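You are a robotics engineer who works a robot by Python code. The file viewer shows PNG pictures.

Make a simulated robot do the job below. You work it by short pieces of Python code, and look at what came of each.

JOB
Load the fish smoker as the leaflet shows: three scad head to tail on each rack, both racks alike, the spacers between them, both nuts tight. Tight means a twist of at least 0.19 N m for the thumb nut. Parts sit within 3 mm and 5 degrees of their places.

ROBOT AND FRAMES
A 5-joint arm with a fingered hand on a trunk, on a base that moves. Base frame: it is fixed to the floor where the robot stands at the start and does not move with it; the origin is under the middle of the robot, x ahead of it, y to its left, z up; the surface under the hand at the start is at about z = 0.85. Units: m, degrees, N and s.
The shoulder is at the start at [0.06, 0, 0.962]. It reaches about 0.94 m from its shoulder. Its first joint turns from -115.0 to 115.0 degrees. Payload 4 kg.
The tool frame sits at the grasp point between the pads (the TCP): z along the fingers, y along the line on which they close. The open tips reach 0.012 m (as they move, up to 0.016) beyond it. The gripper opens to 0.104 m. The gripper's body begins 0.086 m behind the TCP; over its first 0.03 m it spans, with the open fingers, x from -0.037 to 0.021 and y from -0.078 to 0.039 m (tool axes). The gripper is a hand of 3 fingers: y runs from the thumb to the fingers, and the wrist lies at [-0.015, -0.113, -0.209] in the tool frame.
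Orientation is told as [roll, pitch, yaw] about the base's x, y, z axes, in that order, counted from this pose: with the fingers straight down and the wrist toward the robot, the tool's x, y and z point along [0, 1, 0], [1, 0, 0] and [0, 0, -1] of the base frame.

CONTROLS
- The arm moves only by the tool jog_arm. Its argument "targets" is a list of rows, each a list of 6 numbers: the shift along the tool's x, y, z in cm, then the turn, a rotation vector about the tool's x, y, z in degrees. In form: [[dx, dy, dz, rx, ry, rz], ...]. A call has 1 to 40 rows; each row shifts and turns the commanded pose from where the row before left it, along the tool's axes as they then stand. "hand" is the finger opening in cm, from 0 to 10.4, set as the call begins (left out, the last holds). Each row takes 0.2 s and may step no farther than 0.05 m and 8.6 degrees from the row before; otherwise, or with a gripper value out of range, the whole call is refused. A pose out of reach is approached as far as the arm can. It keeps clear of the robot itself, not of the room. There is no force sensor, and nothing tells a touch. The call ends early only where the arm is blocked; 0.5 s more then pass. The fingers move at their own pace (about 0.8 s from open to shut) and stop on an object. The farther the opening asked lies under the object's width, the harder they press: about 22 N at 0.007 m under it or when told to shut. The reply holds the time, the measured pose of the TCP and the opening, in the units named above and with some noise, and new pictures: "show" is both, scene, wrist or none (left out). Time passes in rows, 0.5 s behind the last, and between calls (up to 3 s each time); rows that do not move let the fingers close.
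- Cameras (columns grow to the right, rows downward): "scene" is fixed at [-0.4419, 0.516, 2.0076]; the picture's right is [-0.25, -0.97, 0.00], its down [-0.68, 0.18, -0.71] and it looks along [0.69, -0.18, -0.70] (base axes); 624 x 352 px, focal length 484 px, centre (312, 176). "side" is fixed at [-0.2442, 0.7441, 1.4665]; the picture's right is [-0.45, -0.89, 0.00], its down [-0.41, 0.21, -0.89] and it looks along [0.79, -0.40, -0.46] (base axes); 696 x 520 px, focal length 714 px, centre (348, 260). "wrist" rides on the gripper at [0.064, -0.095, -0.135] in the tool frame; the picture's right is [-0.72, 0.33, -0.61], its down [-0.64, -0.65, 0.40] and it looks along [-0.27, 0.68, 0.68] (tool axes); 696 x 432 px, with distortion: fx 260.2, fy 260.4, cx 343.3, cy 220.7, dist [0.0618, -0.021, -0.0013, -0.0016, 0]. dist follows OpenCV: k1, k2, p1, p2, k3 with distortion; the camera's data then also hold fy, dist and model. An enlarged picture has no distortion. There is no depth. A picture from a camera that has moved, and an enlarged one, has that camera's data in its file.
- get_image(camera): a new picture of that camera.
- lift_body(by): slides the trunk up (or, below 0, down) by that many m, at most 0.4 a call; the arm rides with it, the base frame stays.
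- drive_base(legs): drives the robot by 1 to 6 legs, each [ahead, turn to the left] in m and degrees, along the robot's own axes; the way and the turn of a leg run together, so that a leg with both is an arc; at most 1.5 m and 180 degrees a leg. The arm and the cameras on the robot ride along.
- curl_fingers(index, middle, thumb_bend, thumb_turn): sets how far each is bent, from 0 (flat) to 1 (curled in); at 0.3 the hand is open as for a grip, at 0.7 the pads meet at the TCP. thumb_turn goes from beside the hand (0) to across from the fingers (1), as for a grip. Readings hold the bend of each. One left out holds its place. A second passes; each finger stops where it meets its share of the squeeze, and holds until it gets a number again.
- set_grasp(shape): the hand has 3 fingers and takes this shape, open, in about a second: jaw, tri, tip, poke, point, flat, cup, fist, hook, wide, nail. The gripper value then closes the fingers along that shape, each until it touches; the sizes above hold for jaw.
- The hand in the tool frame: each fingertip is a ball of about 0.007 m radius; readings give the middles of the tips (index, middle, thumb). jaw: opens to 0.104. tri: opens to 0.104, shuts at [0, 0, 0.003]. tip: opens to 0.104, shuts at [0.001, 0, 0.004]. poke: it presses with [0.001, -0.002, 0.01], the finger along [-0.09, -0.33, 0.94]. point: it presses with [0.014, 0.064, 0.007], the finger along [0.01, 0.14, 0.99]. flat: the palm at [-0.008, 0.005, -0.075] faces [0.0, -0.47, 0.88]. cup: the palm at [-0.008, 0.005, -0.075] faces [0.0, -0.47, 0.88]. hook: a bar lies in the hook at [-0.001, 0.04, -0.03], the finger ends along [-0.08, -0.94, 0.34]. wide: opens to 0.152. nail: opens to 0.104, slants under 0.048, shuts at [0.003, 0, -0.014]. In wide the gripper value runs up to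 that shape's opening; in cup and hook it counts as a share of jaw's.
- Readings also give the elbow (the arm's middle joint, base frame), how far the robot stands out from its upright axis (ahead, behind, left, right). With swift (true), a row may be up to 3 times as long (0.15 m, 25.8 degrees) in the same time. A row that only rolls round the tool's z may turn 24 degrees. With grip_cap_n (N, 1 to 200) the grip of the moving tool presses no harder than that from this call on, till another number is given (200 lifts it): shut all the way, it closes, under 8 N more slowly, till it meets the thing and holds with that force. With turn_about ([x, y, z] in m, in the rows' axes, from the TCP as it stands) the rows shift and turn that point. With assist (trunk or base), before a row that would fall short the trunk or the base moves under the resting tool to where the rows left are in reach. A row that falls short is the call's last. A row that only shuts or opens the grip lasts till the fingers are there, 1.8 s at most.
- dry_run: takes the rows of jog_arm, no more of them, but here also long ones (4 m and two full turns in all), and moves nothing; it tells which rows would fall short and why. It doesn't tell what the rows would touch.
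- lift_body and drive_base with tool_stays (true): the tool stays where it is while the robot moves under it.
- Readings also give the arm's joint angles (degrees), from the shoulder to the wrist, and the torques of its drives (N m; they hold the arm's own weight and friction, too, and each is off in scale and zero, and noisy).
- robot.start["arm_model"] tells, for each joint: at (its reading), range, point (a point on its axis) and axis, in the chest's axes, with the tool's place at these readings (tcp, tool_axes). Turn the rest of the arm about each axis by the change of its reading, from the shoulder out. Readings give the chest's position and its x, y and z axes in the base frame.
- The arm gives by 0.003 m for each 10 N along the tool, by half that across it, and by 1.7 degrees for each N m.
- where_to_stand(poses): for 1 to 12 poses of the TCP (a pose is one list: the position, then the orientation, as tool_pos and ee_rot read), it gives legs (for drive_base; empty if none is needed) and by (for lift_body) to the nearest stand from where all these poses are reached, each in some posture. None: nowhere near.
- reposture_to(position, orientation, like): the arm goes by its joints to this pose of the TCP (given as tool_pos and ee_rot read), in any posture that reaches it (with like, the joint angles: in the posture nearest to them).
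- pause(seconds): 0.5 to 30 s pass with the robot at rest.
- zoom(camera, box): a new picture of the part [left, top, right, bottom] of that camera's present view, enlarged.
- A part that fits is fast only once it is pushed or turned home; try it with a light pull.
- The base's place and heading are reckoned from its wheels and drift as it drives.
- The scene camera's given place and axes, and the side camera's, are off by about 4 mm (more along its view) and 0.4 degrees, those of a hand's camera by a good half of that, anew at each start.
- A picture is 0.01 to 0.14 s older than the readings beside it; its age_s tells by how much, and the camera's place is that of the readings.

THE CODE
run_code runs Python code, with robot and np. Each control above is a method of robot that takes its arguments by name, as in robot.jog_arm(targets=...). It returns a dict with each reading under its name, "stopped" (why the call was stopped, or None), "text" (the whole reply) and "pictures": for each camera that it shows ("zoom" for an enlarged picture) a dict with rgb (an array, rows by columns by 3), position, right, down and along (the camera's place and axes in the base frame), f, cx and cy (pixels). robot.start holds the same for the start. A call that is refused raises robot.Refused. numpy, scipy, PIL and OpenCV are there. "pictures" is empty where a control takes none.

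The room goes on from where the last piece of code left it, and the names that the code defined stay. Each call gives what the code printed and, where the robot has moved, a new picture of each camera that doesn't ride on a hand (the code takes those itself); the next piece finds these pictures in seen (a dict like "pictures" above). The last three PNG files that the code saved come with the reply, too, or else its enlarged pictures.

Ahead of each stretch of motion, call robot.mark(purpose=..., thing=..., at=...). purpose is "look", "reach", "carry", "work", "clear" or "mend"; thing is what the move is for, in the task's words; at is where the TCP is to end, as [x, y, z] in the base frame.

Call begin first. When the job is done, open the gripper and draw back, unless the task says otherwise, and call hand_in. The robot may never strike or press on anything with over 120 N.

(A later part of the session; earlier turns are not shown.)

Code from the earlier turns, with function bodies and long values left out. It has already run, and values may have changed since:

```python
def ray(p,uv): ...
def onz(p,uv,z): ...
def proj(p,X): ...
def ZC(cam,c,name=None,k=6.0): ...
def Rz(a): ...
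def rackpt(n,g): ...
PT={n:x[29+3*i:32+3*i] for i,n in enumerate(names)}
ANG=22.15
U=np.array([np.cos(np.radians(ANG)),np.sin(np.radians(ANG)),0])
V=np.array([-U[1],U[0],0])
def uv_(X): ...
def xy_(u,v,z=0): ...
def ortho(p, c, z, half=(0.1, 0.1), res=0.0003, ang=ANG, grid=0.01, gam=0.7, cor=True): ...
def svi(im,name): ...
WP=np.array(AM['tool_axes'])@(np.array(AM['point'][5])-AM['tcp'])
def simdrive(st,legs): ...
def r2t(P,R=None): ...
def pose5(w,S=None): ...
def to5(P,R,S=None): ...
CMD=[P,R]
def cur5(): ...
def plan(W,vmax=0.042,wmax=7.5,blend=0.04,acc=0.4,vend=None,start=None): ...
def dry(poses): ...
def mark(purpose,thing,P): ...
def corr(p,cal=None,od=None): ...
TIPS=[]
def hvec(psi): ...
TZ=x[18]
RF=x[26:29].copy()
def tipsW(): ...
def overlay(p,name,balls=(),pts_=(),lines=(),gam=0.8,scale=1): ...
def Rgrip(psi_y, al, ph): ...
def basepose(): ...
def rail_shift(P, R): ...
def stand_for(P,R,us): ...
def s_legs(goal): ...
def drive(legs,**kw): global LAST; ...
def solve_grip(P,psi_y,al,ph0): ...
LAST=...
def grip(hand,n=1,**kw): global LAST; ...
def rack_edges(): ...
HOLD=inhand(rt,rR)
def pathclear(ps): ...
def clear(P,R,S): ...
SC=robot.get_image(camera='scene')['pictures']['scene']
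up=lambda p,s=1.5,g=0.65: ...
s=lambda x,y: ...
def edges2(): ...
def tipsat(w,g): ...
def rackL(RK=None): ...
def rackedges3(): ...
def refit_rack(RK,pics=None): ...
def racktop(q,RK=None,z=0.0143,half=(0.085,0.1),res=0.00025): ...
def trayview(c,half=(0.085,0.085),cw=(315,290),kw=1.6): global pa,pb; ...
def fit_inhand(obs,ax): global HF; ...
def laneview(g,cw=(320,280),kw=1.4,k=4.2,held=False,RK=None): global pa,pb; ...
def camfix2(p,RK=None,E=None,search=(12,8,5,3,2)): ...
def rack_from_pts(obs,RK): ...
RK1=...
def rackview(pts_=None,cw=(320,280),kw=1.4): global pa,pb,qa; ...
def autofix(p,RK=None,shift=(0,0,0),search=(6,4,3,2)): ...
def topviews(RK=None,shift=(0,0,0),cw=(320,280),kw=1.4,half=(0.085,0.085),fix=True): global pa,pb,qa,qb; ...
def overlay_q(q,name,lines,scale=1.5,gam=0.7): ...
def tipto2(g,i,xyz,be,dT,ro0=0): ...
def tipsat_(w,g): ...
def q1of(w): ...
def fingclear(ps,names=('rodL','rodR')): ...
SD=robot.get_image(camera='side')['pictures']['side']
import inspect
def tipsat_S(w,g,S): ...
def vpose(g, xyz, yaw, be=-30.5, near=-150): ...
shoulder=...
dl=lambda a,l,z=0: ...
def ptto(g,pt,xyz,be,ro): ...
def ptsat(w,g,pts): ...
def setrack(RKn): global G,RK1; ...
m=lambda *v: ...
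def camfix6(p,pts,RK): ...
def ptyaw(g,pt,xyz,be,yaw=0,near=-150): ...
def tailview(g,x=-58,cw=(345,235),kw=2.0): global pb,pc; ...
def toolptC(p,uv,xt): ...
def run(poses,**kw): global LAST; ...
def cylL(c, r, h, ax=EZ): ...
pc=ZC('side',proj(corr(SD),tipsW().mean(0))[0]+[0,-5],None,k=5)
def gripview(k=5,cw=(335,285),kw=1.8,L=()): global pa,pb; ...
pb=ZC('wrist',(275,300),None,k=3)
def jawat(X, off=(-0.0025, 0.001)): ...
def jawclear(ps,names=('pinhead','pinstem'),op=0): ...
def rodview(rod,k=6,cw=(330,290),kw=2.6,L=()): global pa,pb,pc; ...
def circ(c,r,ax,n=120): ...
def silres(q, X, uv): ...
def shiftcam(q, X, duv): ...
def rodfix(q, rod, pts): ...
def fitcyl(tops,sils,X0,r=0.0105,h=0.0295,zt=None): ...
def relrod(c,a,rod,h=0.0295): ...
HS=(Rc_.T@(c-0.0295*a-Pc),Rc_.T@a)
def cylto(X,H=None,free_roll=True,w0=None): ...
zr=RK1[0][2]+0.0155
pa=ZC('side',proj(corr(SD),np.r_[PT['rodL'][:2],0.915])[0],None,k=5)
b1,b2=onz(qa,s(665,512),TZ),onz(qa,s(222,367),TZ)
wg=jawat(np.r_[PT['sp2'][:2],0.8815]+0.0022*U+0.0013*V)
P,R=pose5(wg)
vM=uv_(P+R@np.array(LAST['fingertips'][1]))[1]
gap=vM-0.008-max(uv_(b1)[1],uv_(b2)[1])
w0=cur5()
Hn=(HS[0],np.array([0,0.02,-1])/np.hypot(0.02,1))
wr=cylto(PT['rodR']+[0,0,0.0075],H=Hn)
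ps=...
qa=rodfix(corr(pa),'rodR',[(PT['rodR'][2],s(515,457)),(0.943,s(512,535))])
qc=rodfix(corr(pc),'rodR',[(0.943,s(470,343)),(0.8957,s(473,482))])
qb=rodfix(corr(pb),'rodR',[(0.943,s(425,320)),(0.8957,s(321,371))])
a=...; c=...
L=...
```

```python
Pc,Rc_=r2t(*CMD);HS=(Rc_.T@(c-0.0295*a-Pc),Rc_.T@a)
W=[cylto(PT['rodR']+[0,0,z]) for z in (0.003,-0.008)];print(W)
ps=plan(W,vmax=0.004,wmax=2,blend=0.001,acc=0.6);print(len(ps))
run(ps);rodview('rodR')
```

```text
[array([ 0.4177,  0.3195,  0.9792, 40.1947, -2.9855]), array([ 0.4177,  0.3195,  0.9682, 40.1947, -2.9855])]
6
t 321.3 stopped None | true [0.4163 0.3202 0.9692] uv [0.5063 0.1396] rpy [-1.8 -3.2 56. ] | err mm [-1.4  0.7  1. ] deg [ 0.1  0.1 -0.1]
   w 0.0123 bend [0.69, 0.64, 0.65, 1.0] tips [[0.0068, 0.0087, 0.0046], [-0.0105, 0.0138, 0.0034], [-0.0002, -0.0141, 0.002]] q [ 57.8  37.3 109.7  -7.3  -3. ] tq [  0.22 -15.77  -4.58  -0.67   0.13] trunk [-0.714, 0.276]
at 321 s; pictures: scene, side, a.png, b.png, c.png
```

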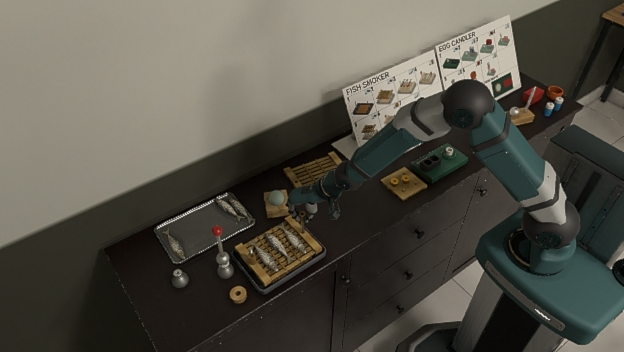

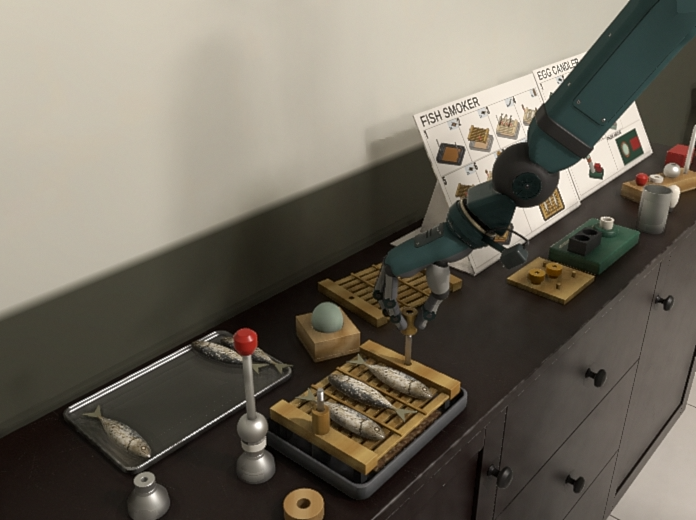

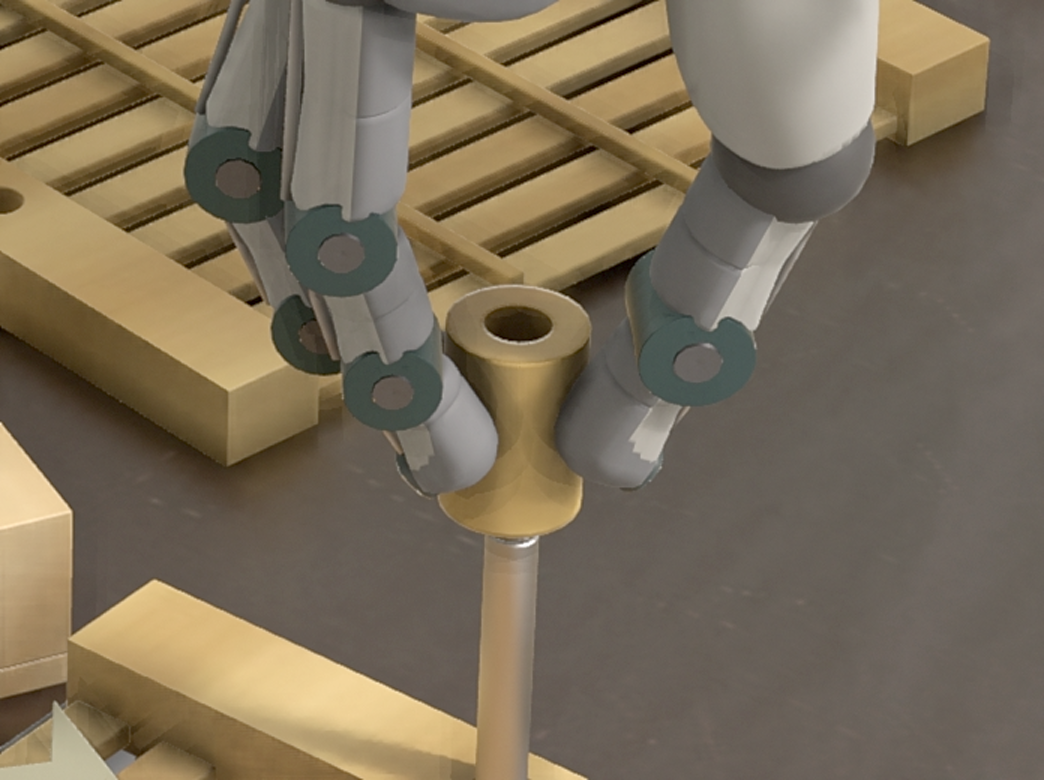

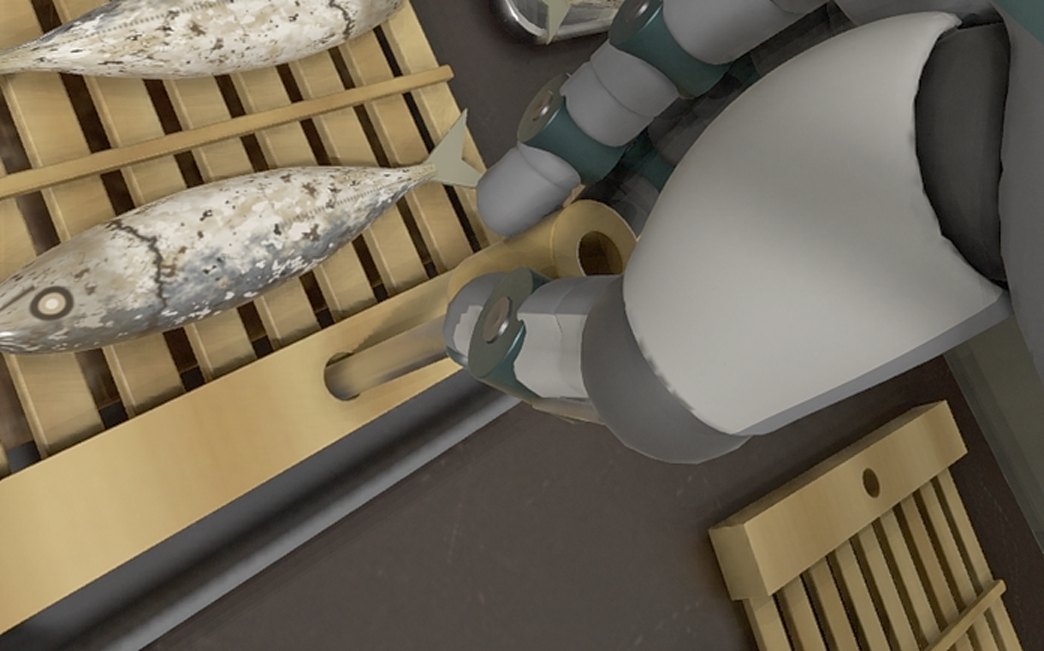

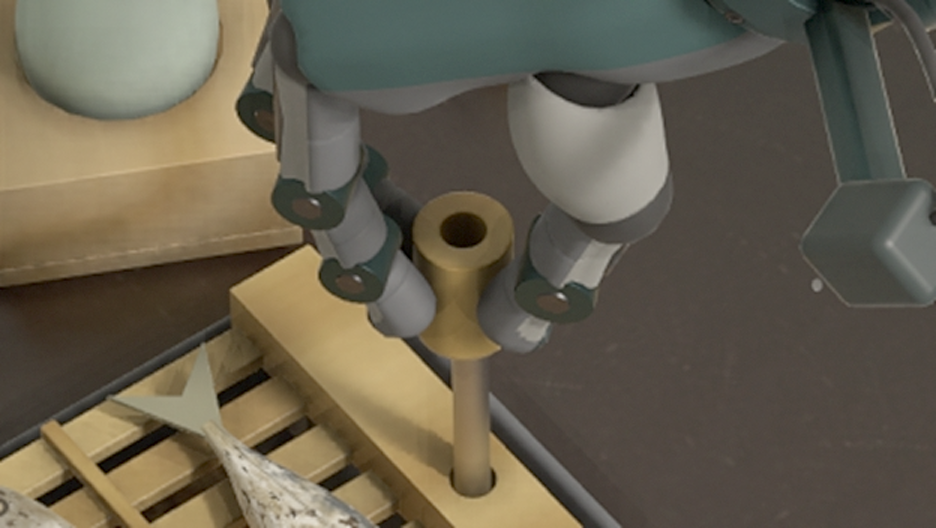

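```python
w1=cylto(np.r_[PT['rodR'][:2],zr+0.0007]);Rh=pose5(w1)[1];w1[:2]+=-0.0008*Rh[:2,0]-0.0002*Rh[:2,1]
ps=plan([w1],vmax=0.012,acc=0.4,vend=0.15)
run(ps)
mark('clear','spacer 2',w1)
grip(2.9,grip_cap_n=200)
pa=ZC('side',proj(corr(SD),np.r_[PT['rodR'][:2],0.915])[0]+[-15,10],None,k=4.5);overlay(pa,'a.png',lines=rackL()+cylL(np.r_[PT['rodR'][:2],zr+0.0295],0.0105,0.0295),scale=1.5,gam=0.65)
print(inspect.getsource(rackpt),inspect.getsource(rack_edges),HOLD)
```

```text
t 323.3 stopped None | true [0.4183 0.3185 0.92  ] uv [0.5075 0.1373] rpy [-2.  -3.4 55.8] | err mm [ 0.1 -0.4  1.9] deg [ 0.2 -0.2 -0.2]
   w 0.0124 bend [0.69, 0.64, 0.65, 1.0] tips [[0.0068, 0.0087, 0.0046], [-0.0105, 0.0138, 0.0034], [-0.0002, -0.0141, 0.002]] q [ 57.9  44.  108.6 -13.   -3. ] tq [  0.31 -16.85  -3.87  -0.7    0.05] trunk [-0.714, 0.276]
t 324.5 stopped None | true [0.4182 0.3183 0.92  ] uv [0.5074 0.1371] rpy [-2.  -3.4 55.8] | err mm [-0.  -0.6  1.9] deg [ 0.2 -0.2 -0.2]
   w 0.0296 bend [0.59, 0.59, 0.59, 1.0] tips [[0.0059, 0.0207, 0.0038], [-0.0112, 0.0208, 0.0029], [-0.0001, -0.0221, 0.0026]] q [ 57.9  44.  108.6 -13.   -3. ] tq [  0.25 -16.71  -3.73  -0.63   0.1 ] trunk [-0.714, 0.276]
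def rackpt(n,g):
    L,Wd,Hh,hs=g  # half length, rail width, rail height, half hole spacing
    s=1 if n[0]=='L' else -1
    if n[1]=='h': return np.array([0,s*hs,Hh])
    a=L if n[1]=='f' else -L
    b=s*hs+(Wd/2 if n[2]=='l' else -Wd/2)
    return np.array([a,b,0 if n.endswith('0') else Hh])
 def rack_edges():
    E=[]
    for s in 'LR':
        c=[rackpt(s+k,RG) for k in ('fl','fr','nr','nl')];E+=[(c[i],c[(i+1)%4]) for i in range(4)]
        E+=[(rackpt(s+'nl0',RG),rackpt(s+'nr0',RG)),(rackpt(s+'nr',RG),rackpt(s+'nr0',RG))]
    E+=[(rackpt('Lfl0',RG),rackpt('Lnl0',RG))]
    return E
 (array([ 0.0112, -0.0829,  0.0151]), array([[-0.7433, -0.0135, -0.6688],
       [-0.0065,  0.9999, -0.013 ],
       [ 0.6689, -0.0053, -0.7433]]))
at 325 s; pictures: scene, side, a.png
```

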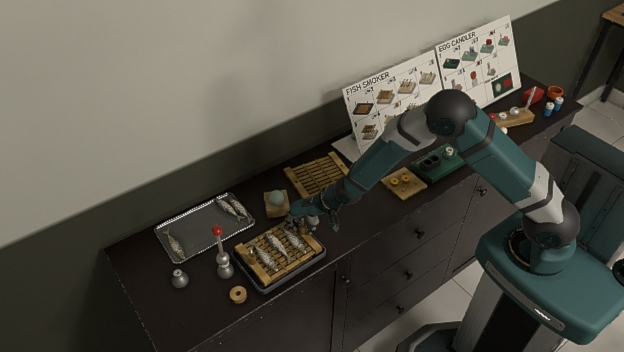

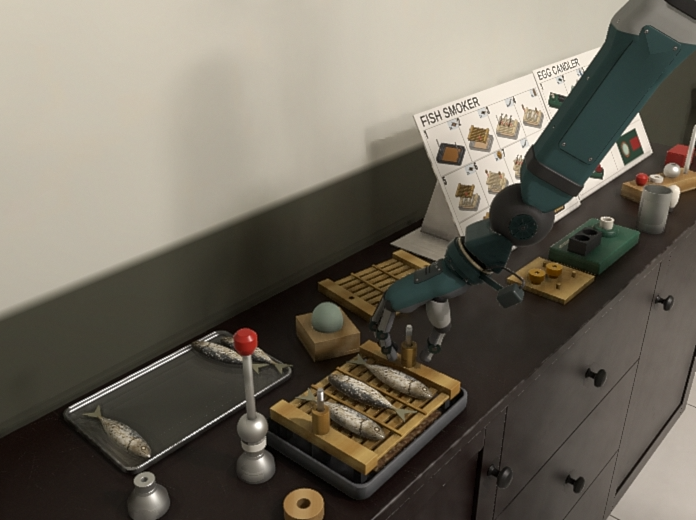

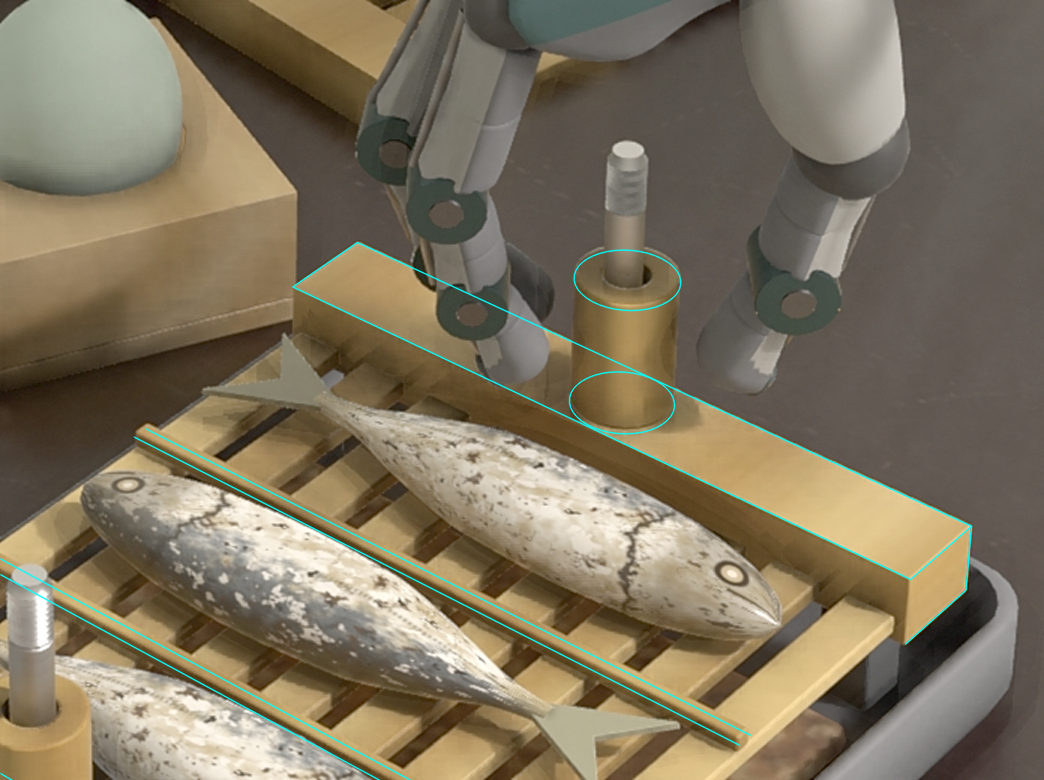

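```python
tF=np.array([RF[0],RF[1],TZ]);RFm=Rz(RF[2]);PG=tF+RFm@[0,0.0869,0.0152]
S0=shoulder();hb=hvec(basepose()[2]);print(uv_(S0),basepose()[2]-ANG,uv_(PG))
for ph in (-35,-38,-40,-42,-45):
    R=Rgrip(RF[2]+90,4.5,ph);d,Dw=rail_shift(PG,R);S=S0+d*hb
    Wp=PG+R@WP;print(ph,'drive',round(d,3),'shoulder',uv_(S).round(3),'D',round(Dw,3),'D low',round(np.linalg.norm((Wp-S)[:2]),3),'wrist z',round(Wp[2],3),'tips',((PG+np.array([[0.006,0.019,0.0035],[-0.011,0.019,0.004],[0,-0.019,0.003]])@R.T-tF)@RFm*1000-[0,86.9,0]).round(1).tolist())
print([ (t[0],t[2]) for t in TIPS[:3]])
pa=ZC('side',proj(corr(SD),PG)[0]+[0,10],None,k=4);svi(up(pa),'a.png');pc=ZC('scene',proj(corr(SC),PG)[0],None,k=6)
svi(np.hstack([ortho(pa,PG,0.8658,half=(0.1,0.1)),ortho(pc,PG,0.882,half=(0.1,0.1))]),'b.png')
```

```text
[ 0.0182 -0.1767  1.2018] 89.11602683715586 [0.7148 0.0106 0.8655]
-35 drive -0.394 shoulder [ 0.012 -0.571  1.202] D 0.781 D low 0.767 wrist z 1.054 tips [[-2.9, 18.4, 7.4], [11.3, 19.2, 16.7], [1.7, -19.1, 14.2]]
-38 drive -0.352 shoulder [ 0.013 -0.529  1.202] D 0.749 D low 0.733 wrist z 1.048 tips [[-2.6, 18.4, 7.3], [11.1, 19.2, 17.3], [1.8, -19.1, 14.3]]
-40 drive -0.328 shoulder [ 0.013 -0.505  1.202] D 0.731 D low 0.713 wrist z 1.044 tips [[-2.3, 18.4, 7.2], [11.0, 19.3, 17.7], [1.9, -19.1, 14.4]]
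-42 drive -0.306 shoulder [ 0.013 -0.483  1.202] D 0.714 D low 0.696 wrist z 1.039 tips [[-2.1, 18.4, 7.1], [10.9, 19.3, 18.1], [2.0, -19.1, 14.5]]
-45 drive -0.277 shoulder [ 0.014 -0.454  1.202] D 0.693 D low 0.672 wrist z 1.033 tips [[-1.8, 18.4, 7.0], [10.6, 19.3, 18.6], [2.1, -19.1, 14.6]]
[({'index': 0.82, 'middle': 0.76, 'thumb_bend': 0.45, 'thumb_turn': 0.97}, [[0.0111, 0.0459, 0.0009], [-0.0127, 0.0485, 0.0002], [0.0033, -0.0535, 0.0024]]), ({'index': 0.73, 'middle': 1.0, 'thumb_bend': 0.7, 'thumb_turn': 0.55}, [[0.0056, -0.0048, -0.0042], [-0.0104, -0.021, -0.0331], [0.0259, -0.0106, 0.0023]]), ('wait', [[0.0053, 0.0001, -0.0002], [-0.01, -0.0184, -0.0413], [0.0352, -0.0102, -0.0003]])]
at 325 s; pictures: a.png, b.png
```

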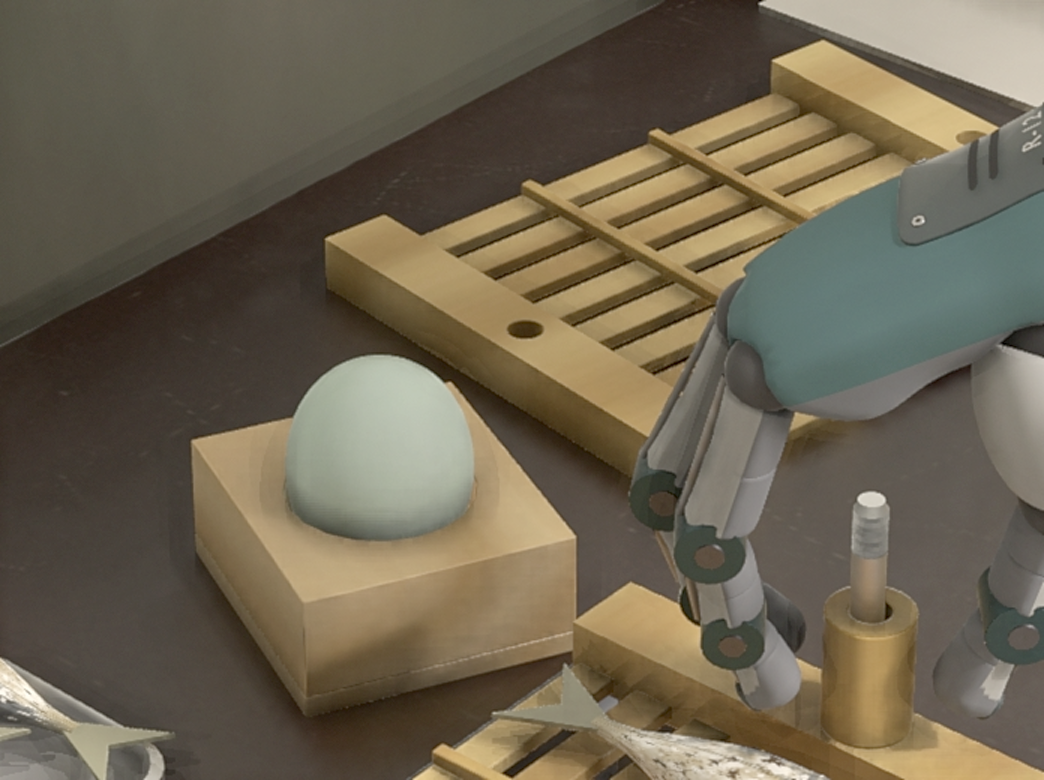

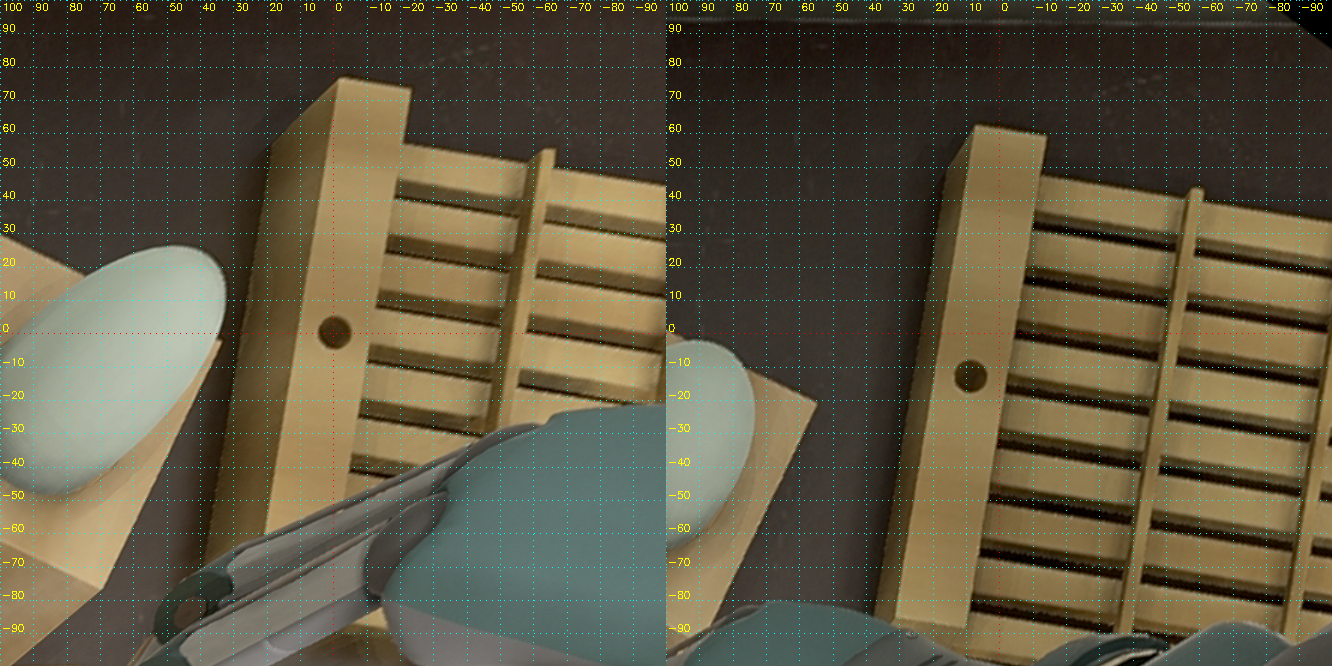

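```python
p=robot.get_image(camera='scene')['pictures']['scene'];p['cam']='scene';q=corr(p)
def onu(q,uv,u):
    o,d=ray(q,uv);return o+d*(u-o@U)/(d@U)
for uv in ((419,232),(408,275),(400,309),(345,279),(482,191)): print(uv,uv_(onu(q,uv,0.385)).round(3))
Rg=Rgrip(RF[2]+90,4.5,-40);us=0.05;vs=stand_for(PG,Rg,us);goal=np.r_[xy_(us,vs-0.06,0)[:2],90+ANG];legs=s_legs(goal);print(vs,legs)
S=xy_(us,vs,S0[2]);print(clear(PG,Rg,S),to5(PG,Rg,S))
b=basepose();w0=cur5();wu=np.r_[w0[:2],0.99,w0[3:]];P0,R0_=pose5(wu);res=[]
for k in np.linspace(0,1,21):
    l=[[legs[0][0]*min(1,2*k),legs[0][1]*min(1,2*k)],[legs[1][0]*max(0,2*k-1),legs[1][1]*max(0,2*k-1)]]
    e=simdrive(b,l);Q=Rz(e[2]-b[2]);T=lambda X:np.r_[e[:2],0]+Q@(X-np.r_[b[:2],0])
    wheel=max(uv_(np.r_[e[:2],0]+Rz(e[2])@[x,-0.326,0])[0] for x in (-0.1,0.1))
    res.append((clear(T(P0),Q@R0_,T(S0))[0],round(wheel,3),uv_(T(P0))[:2].round(3).tolist()))
print(res[::2])
pc=ZC('scene',(480,300),None,k=2.5);svi(up(pc,g=0.55),'a.png')
```

```text
(419, 232) [ 0.385 -0.257  0.734]
(408, 275) [ 0.385 -0.256  0.48 ]
(400, 309) [ 0.385 -0.26   0.23 ]
(345, 279) [0.385 0.066 0.747]
(482, 191) [ 0.385 -0.584  0.727]
-0.476026692614192 [[-0.1509, 13.84], [-0.1509, -12.95]]
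(0.037, 'palm', 'egg', 'D', 0.685, 'q6', 17) [  0.658    0.2793   0.8655  48.9177 -58.2268]
[(0.079, np.float64(0.345), [0.508, 0.138]), (0.088, np.float64(0.347), [0.489, 0.131]), (0.099, np.float64(0.352), [0.471, 0.123]), (0.109, np.float64(0.359), [0.454, 0.114]), (0.117, np.float64(0.366), [0.436, 0.105]), (0.127, np.float64(0.373), [0.42, 0.094]), (0.13, np.float64(0.378), [0.447, 0.047]), (0.153, np.float64(0.38), [0.472, -0.002]), (0.188, np.float64(0.381), [0.495, -0.052]), (0.194, np.float64(0.38), [0.516, -0.102]), (0.157, np.float64(0.376), [0.535, -0.154])]
at 325 s; pictures: a.png
```

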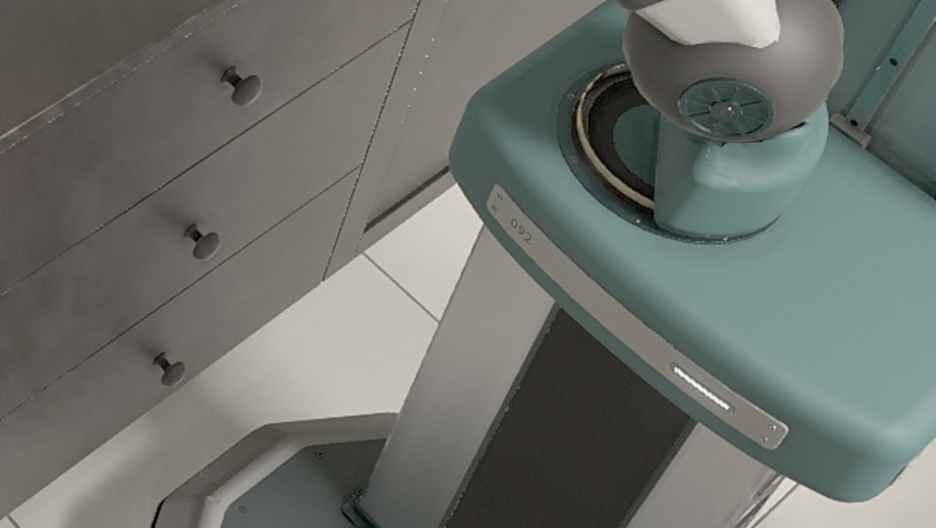

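```python
b=basepose();C=np.r_[b[:2],0];Rb=Rz(b[2])
L=[[C+Rb@[0.286*np.cos(t),0.286*np.sin(t),z] for t in np.linspace(0,2*np.pi,80)] for z in (0.0,0.1)]+[[C+Rb@[0,-0.326,z] for z in (0,0.05,0.1,0.15,0.2)]]
pc=ZC('scene',proj(corr(SC),C+Rb@[0,-0.3,0.1])[0],None,k=4);overlay(pc,'a.png',lines=L,pts_=L[2],scale=1.5,gam=0.55)
print(LAST['stands out'],LAST['elbow'],robot.start['text'][:1500])
```

```text
[0.423, 0.286, 0.326, 0.546] [0.2414, 0.0331, 1.4221] time_s: 0.0
tool_pos: [0.6841, 0.0192, 1.2017]
ee_rot: [0.1, 0.0, 0.1]
width: 0.1035
shape: jaw
bend: [0.3, 0.3, 0.3, 0.97]
fingertips: [[0.0062, 0.0578, 0.0038], [-0.011, 0.0591, 0.0037], [0.0004, -0.0586, 0.0025]]
joint angles: [-0.3, 28.9, 0.0, 38.4, 0.0, 75.6, 0.3]
joint torques: [-0.08, -15.6, -0.69, -5.73, 0.02, -0.55, 0.04]
elbow: [0.2572, 0.0028, 1.2431]
trunk travel left (down, up): [-0.475, 0.515]
robot x, y, heading: [-0.0001, -0.0022, -0.0]
stands out: [0.759, 0.286, 0.326, 0.326]
chest position: [0.0005, 0.0012, 0.9629]
chest axes: [[1.0, 0.0, 0.0], [0.0, 1.0, -0.0001], [0.0, 0.0001, 1.0]]
at 325 s; pictures: a.png
```

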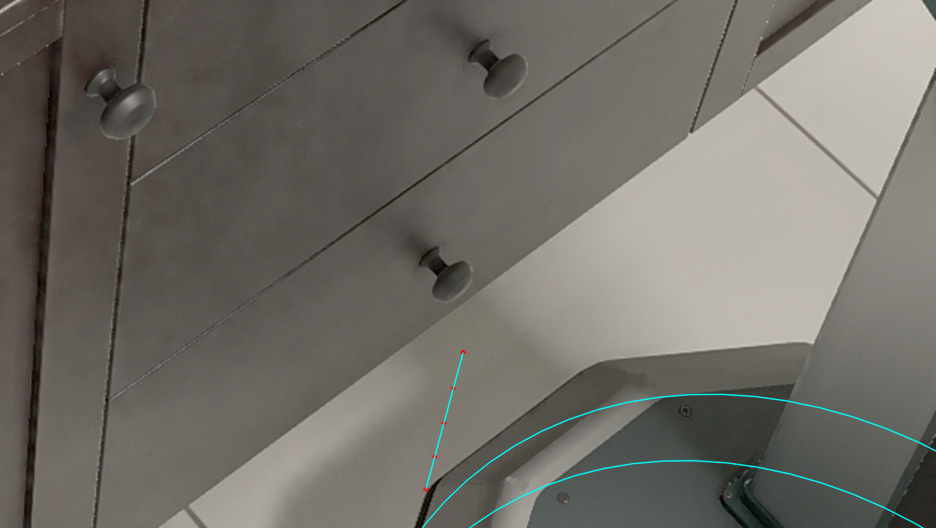

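```python
Rg=Rgrip(RF[2]+90,4.5,-41.7);us=0.04;vs=stand_for(PG,Rg,us);goal=np.r_[xy_(us,vs-0.06,0)[:2],90+ANG];legs=s_legs(goal);print(vs,legs)
S=xy_(us,vs,S0[2]);print(clear(PG,Rg,S))
mark('clear','spacer 2',wu)
run(plan([wu],vmax=0.025,acc=0.3),hand=3.4)
pa=ZC('side',proj(corr(SD),RK1[0])[0]+[-5,-15],None,k=3.6);svi(up(pa),'c.png')
mark('reach','second rack',PG)
drive(legs);print(uv_(shoulder()))
gripview(k=5,kw=1.0,L=[[tF+RFm@a_,tF+RFm@b_] for a_,b_ in rack_edges()]+cylL(PT['nut1'],0.0137,0)[:1]+cylL(PT['nut2'],0.0137,0)[:1])
```

```text
-0.4659181078743665 [[-0.1452, 10.34], [-0.1452, -9.46]]
(0.037, 'palm', 'egg', 'D', 0.684, 'q6', 15)
t 326.2 stopped None | true [0.4195 0.3207 0.9909] uv [0.5094 0.1389] rpy [-2.  -3.2 55.9] | err mm [1.2 1.8 0.9] deg [-0.  -0.1 -0.1]
   w 0.035 bend [0.57, 0.57, 0.57, 1.0] tips [[0.0063, 0.0238, 0.0044], [-0.0105, 0.0238, 0.0029], [-0.0004, -0.0256, 0.0023]] q [ 57.9  34.6 109.8  -4.7  -3. ] tq [ -0.35 -14.99  -5.44  -0.53   0.09] trunk [-0.714, 0.276]
stopped None
base uv [ 0.0385 -0.5251] 90.31394569004894
t 328.9 stopped None | true [0.5377 0.0701 0.9904] uv [ 0.5245 -0.1378] rpy [-1.9 -3.3 57.1] | err mm [-0.   0.3  0.3] deg [ 0.  0. -0.]
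   w 0.035 bend [0.57, 0.57, 0.57, 1.0] tips [[0.0063, 0.0238, 0.0044], [-0.0105, 0.0238, 0.0029], [-0.0004, -0.0256, 0.0023]] q [ 57.9  34.6 109.8  -4.7  -3. ] tq [  0.33 -15.23  -4.86  -0.54   0.04] trunk [-0.714, 0.276]
[ 0.0383 -0.4651  1.2014]
at 329 s; pictures: scene, side, c.png, a.png, b.png
```

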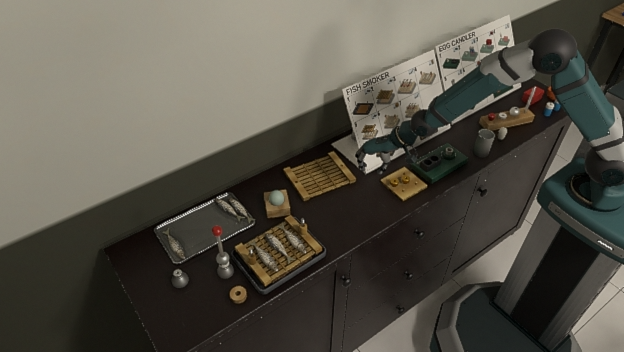

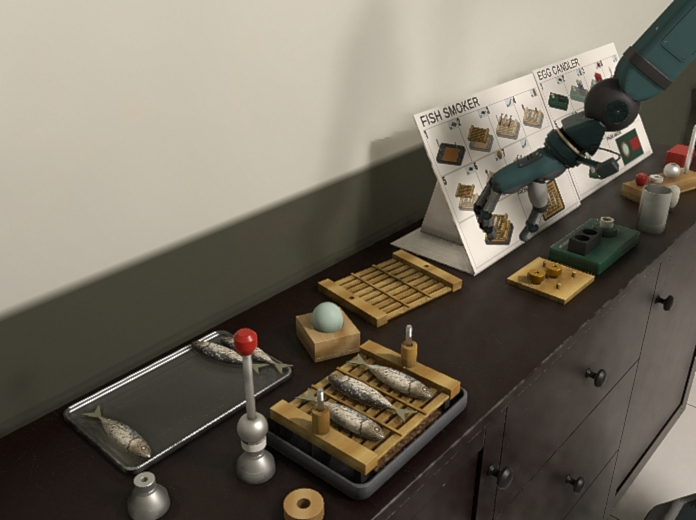

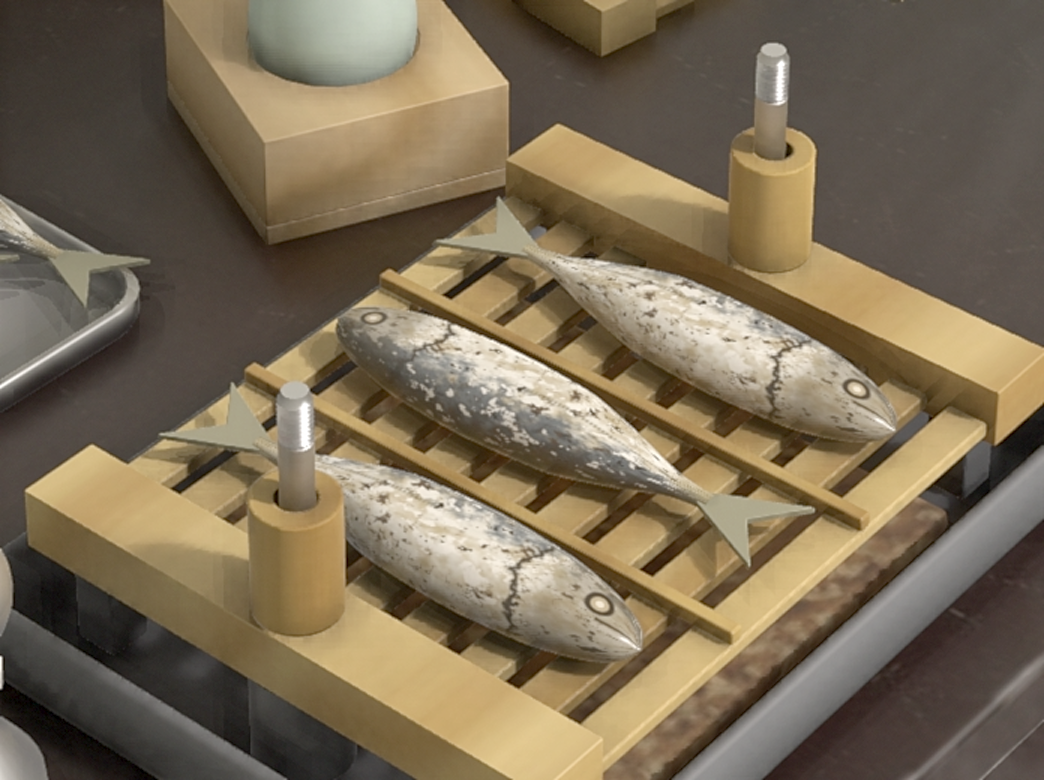

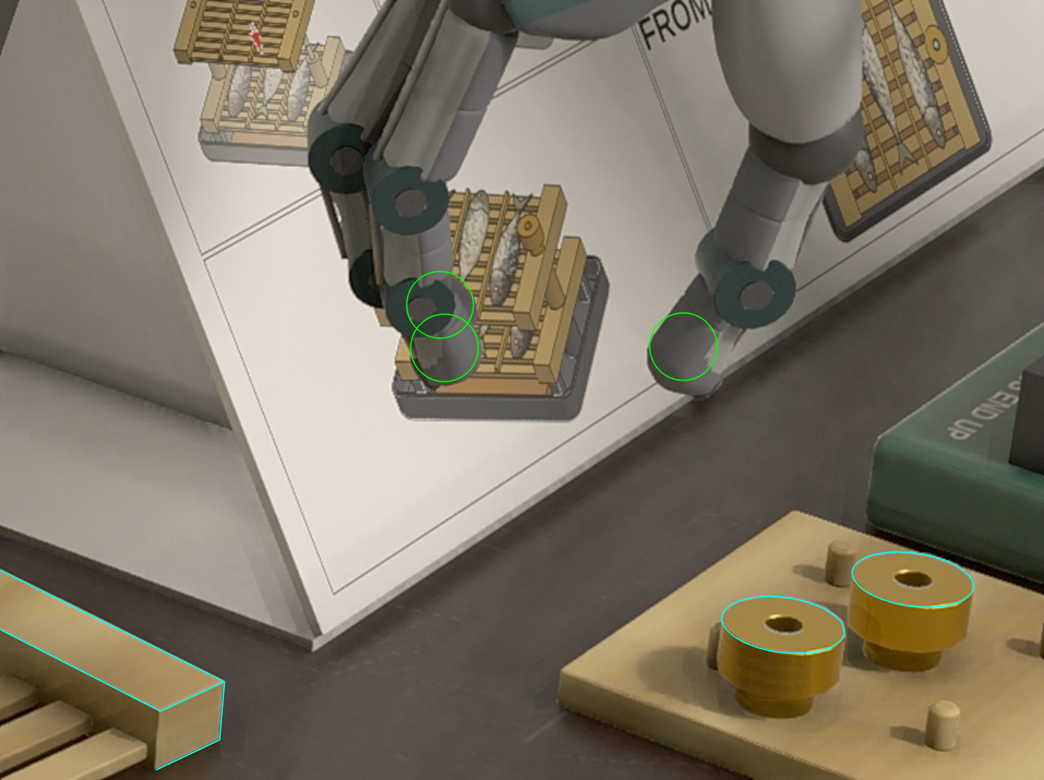

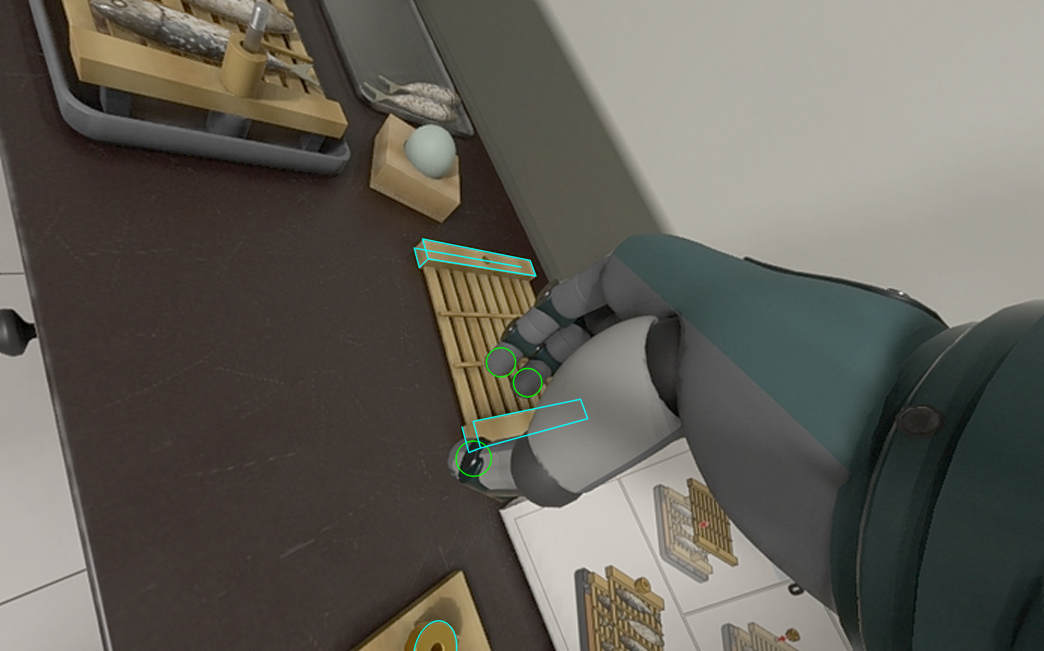

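```python
pr=ZC('side',proj(corr(SD),RK1[0])[0]+[-3,-22],None,k=5.2);svi(up(pr),'c.png')
wg,ph=solve_grip(PG,RF[2]+90,4.5,-41);print(wg,ph);wh=wg+[0,0,0.026,0,0]
ps=plan([wg+[0,0,0.06,0,0],wh],vmax=0.04,blend=0.03,vend=0.2);pathclear(ps+[pose5(wg)])
LF_=[[tF+RFm@a_,tF+RFm@b_] for a_,b_ in rack_edges()]
if dry(ps+[pose5(wg)]):
    run(ps);gripview(k=5,kw=1.8,L=LF_)
```

```text
[  0.658    0.2793   0.8655  50.2268 -60.0424] -41.90944159757331
clearance (0.036, 'palm', 'egg', 'D', 0.685, 'q6', 15) max D 0.685 q6 1 16
13 rows: every row is in reach
t 331.9 stopped None | true [0.6577 0.2785 0.8909] uv [0.7142 0.01  ] rpy [-42.    4.7 102.8] | err mm [-0.4 -0.7 -0.6] deg [-0.2 -0.1 -0. ]
   w 0.035 bend [0.57, 0.57, 0.57, 1.0] tips [[0.0063, 0.0238, 0.0044], [-0.0105, 0.0238, 0.0029], [-0.0004, -0.0256, 0.0023]] q [ 53.8  81.6  39.    9.2 -60.1] tq [  0.17 -23.12  -6.98  -0.61   0.12] trunk [-0.714, 0.276]
at 332 s; pictures: scene, side, c.png, a.png, b.png
```

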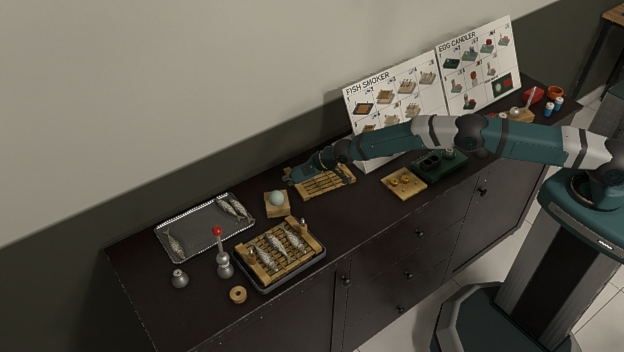

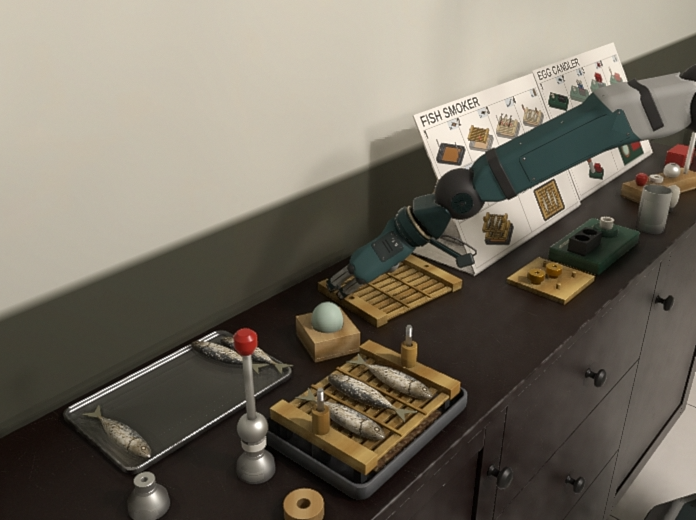

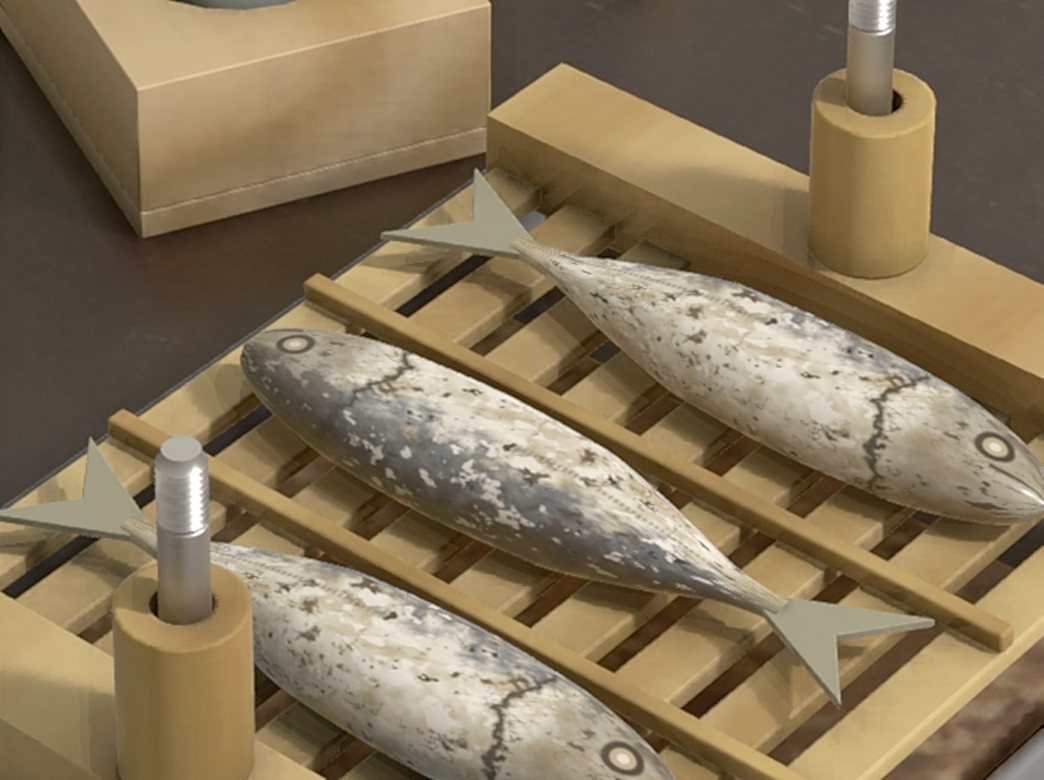

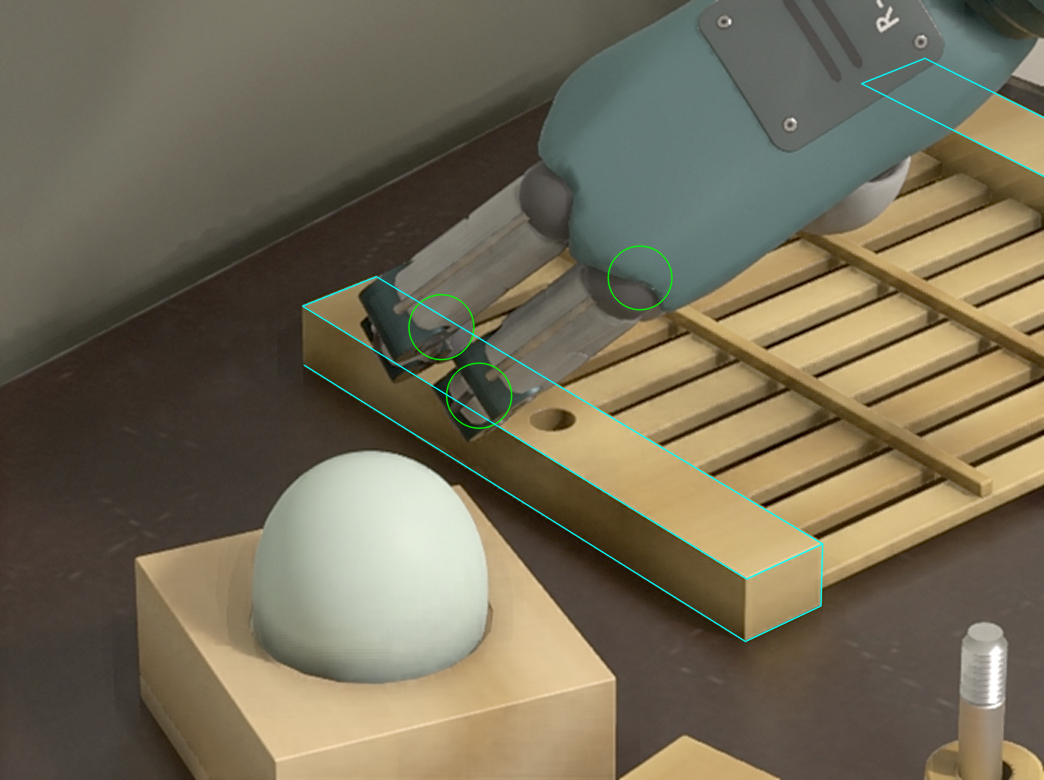

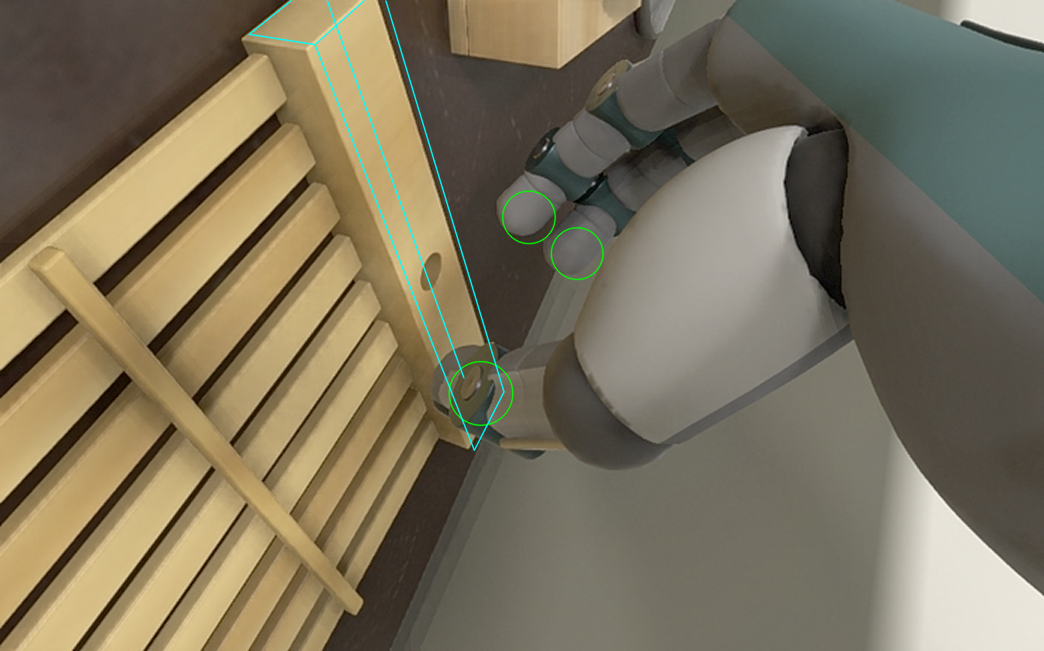

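```python
wg2=wg+[0,0,0.0003,0,0]
run(plan([wg2],vmax=0.009,acc=0.5,vend=0.2));print(((tipsW()-tF)@RFm*1000-[0,86.9,0]).round(1))
gripview(k=5,kw=1.8,L=LF_)
```

```text
t 333.3 stopped None | true [0.6577 0.2795 0.8673] uv [0.7146 0.0109] rpy [-42.    4.6 102.8] | err mm [-0.3  0.3  1.5] deg [-0.1 -0.1 -0.1]
   w 0.035 bend [0.57, 0.57, 0.57, 1.0] tips [[0.0063, 0.0238, 0.0044], [-0.0105, 0.0238, 0.0029], [-0.0004, -0.0256, 0.0023]] q [ 53.8  85.6  35.1   9.1 -60. ] tq [ -0.07 -21.66  -6.12  -0.32   0.14] trunk [-0.714, 0.276]
[[ -2.   23.4   7.6]
 [  9.5  24.4  19.9]
 [  1.6 -25.3  17.6]]
at 333 s; pictures: scene, side, a.png, b.png
```

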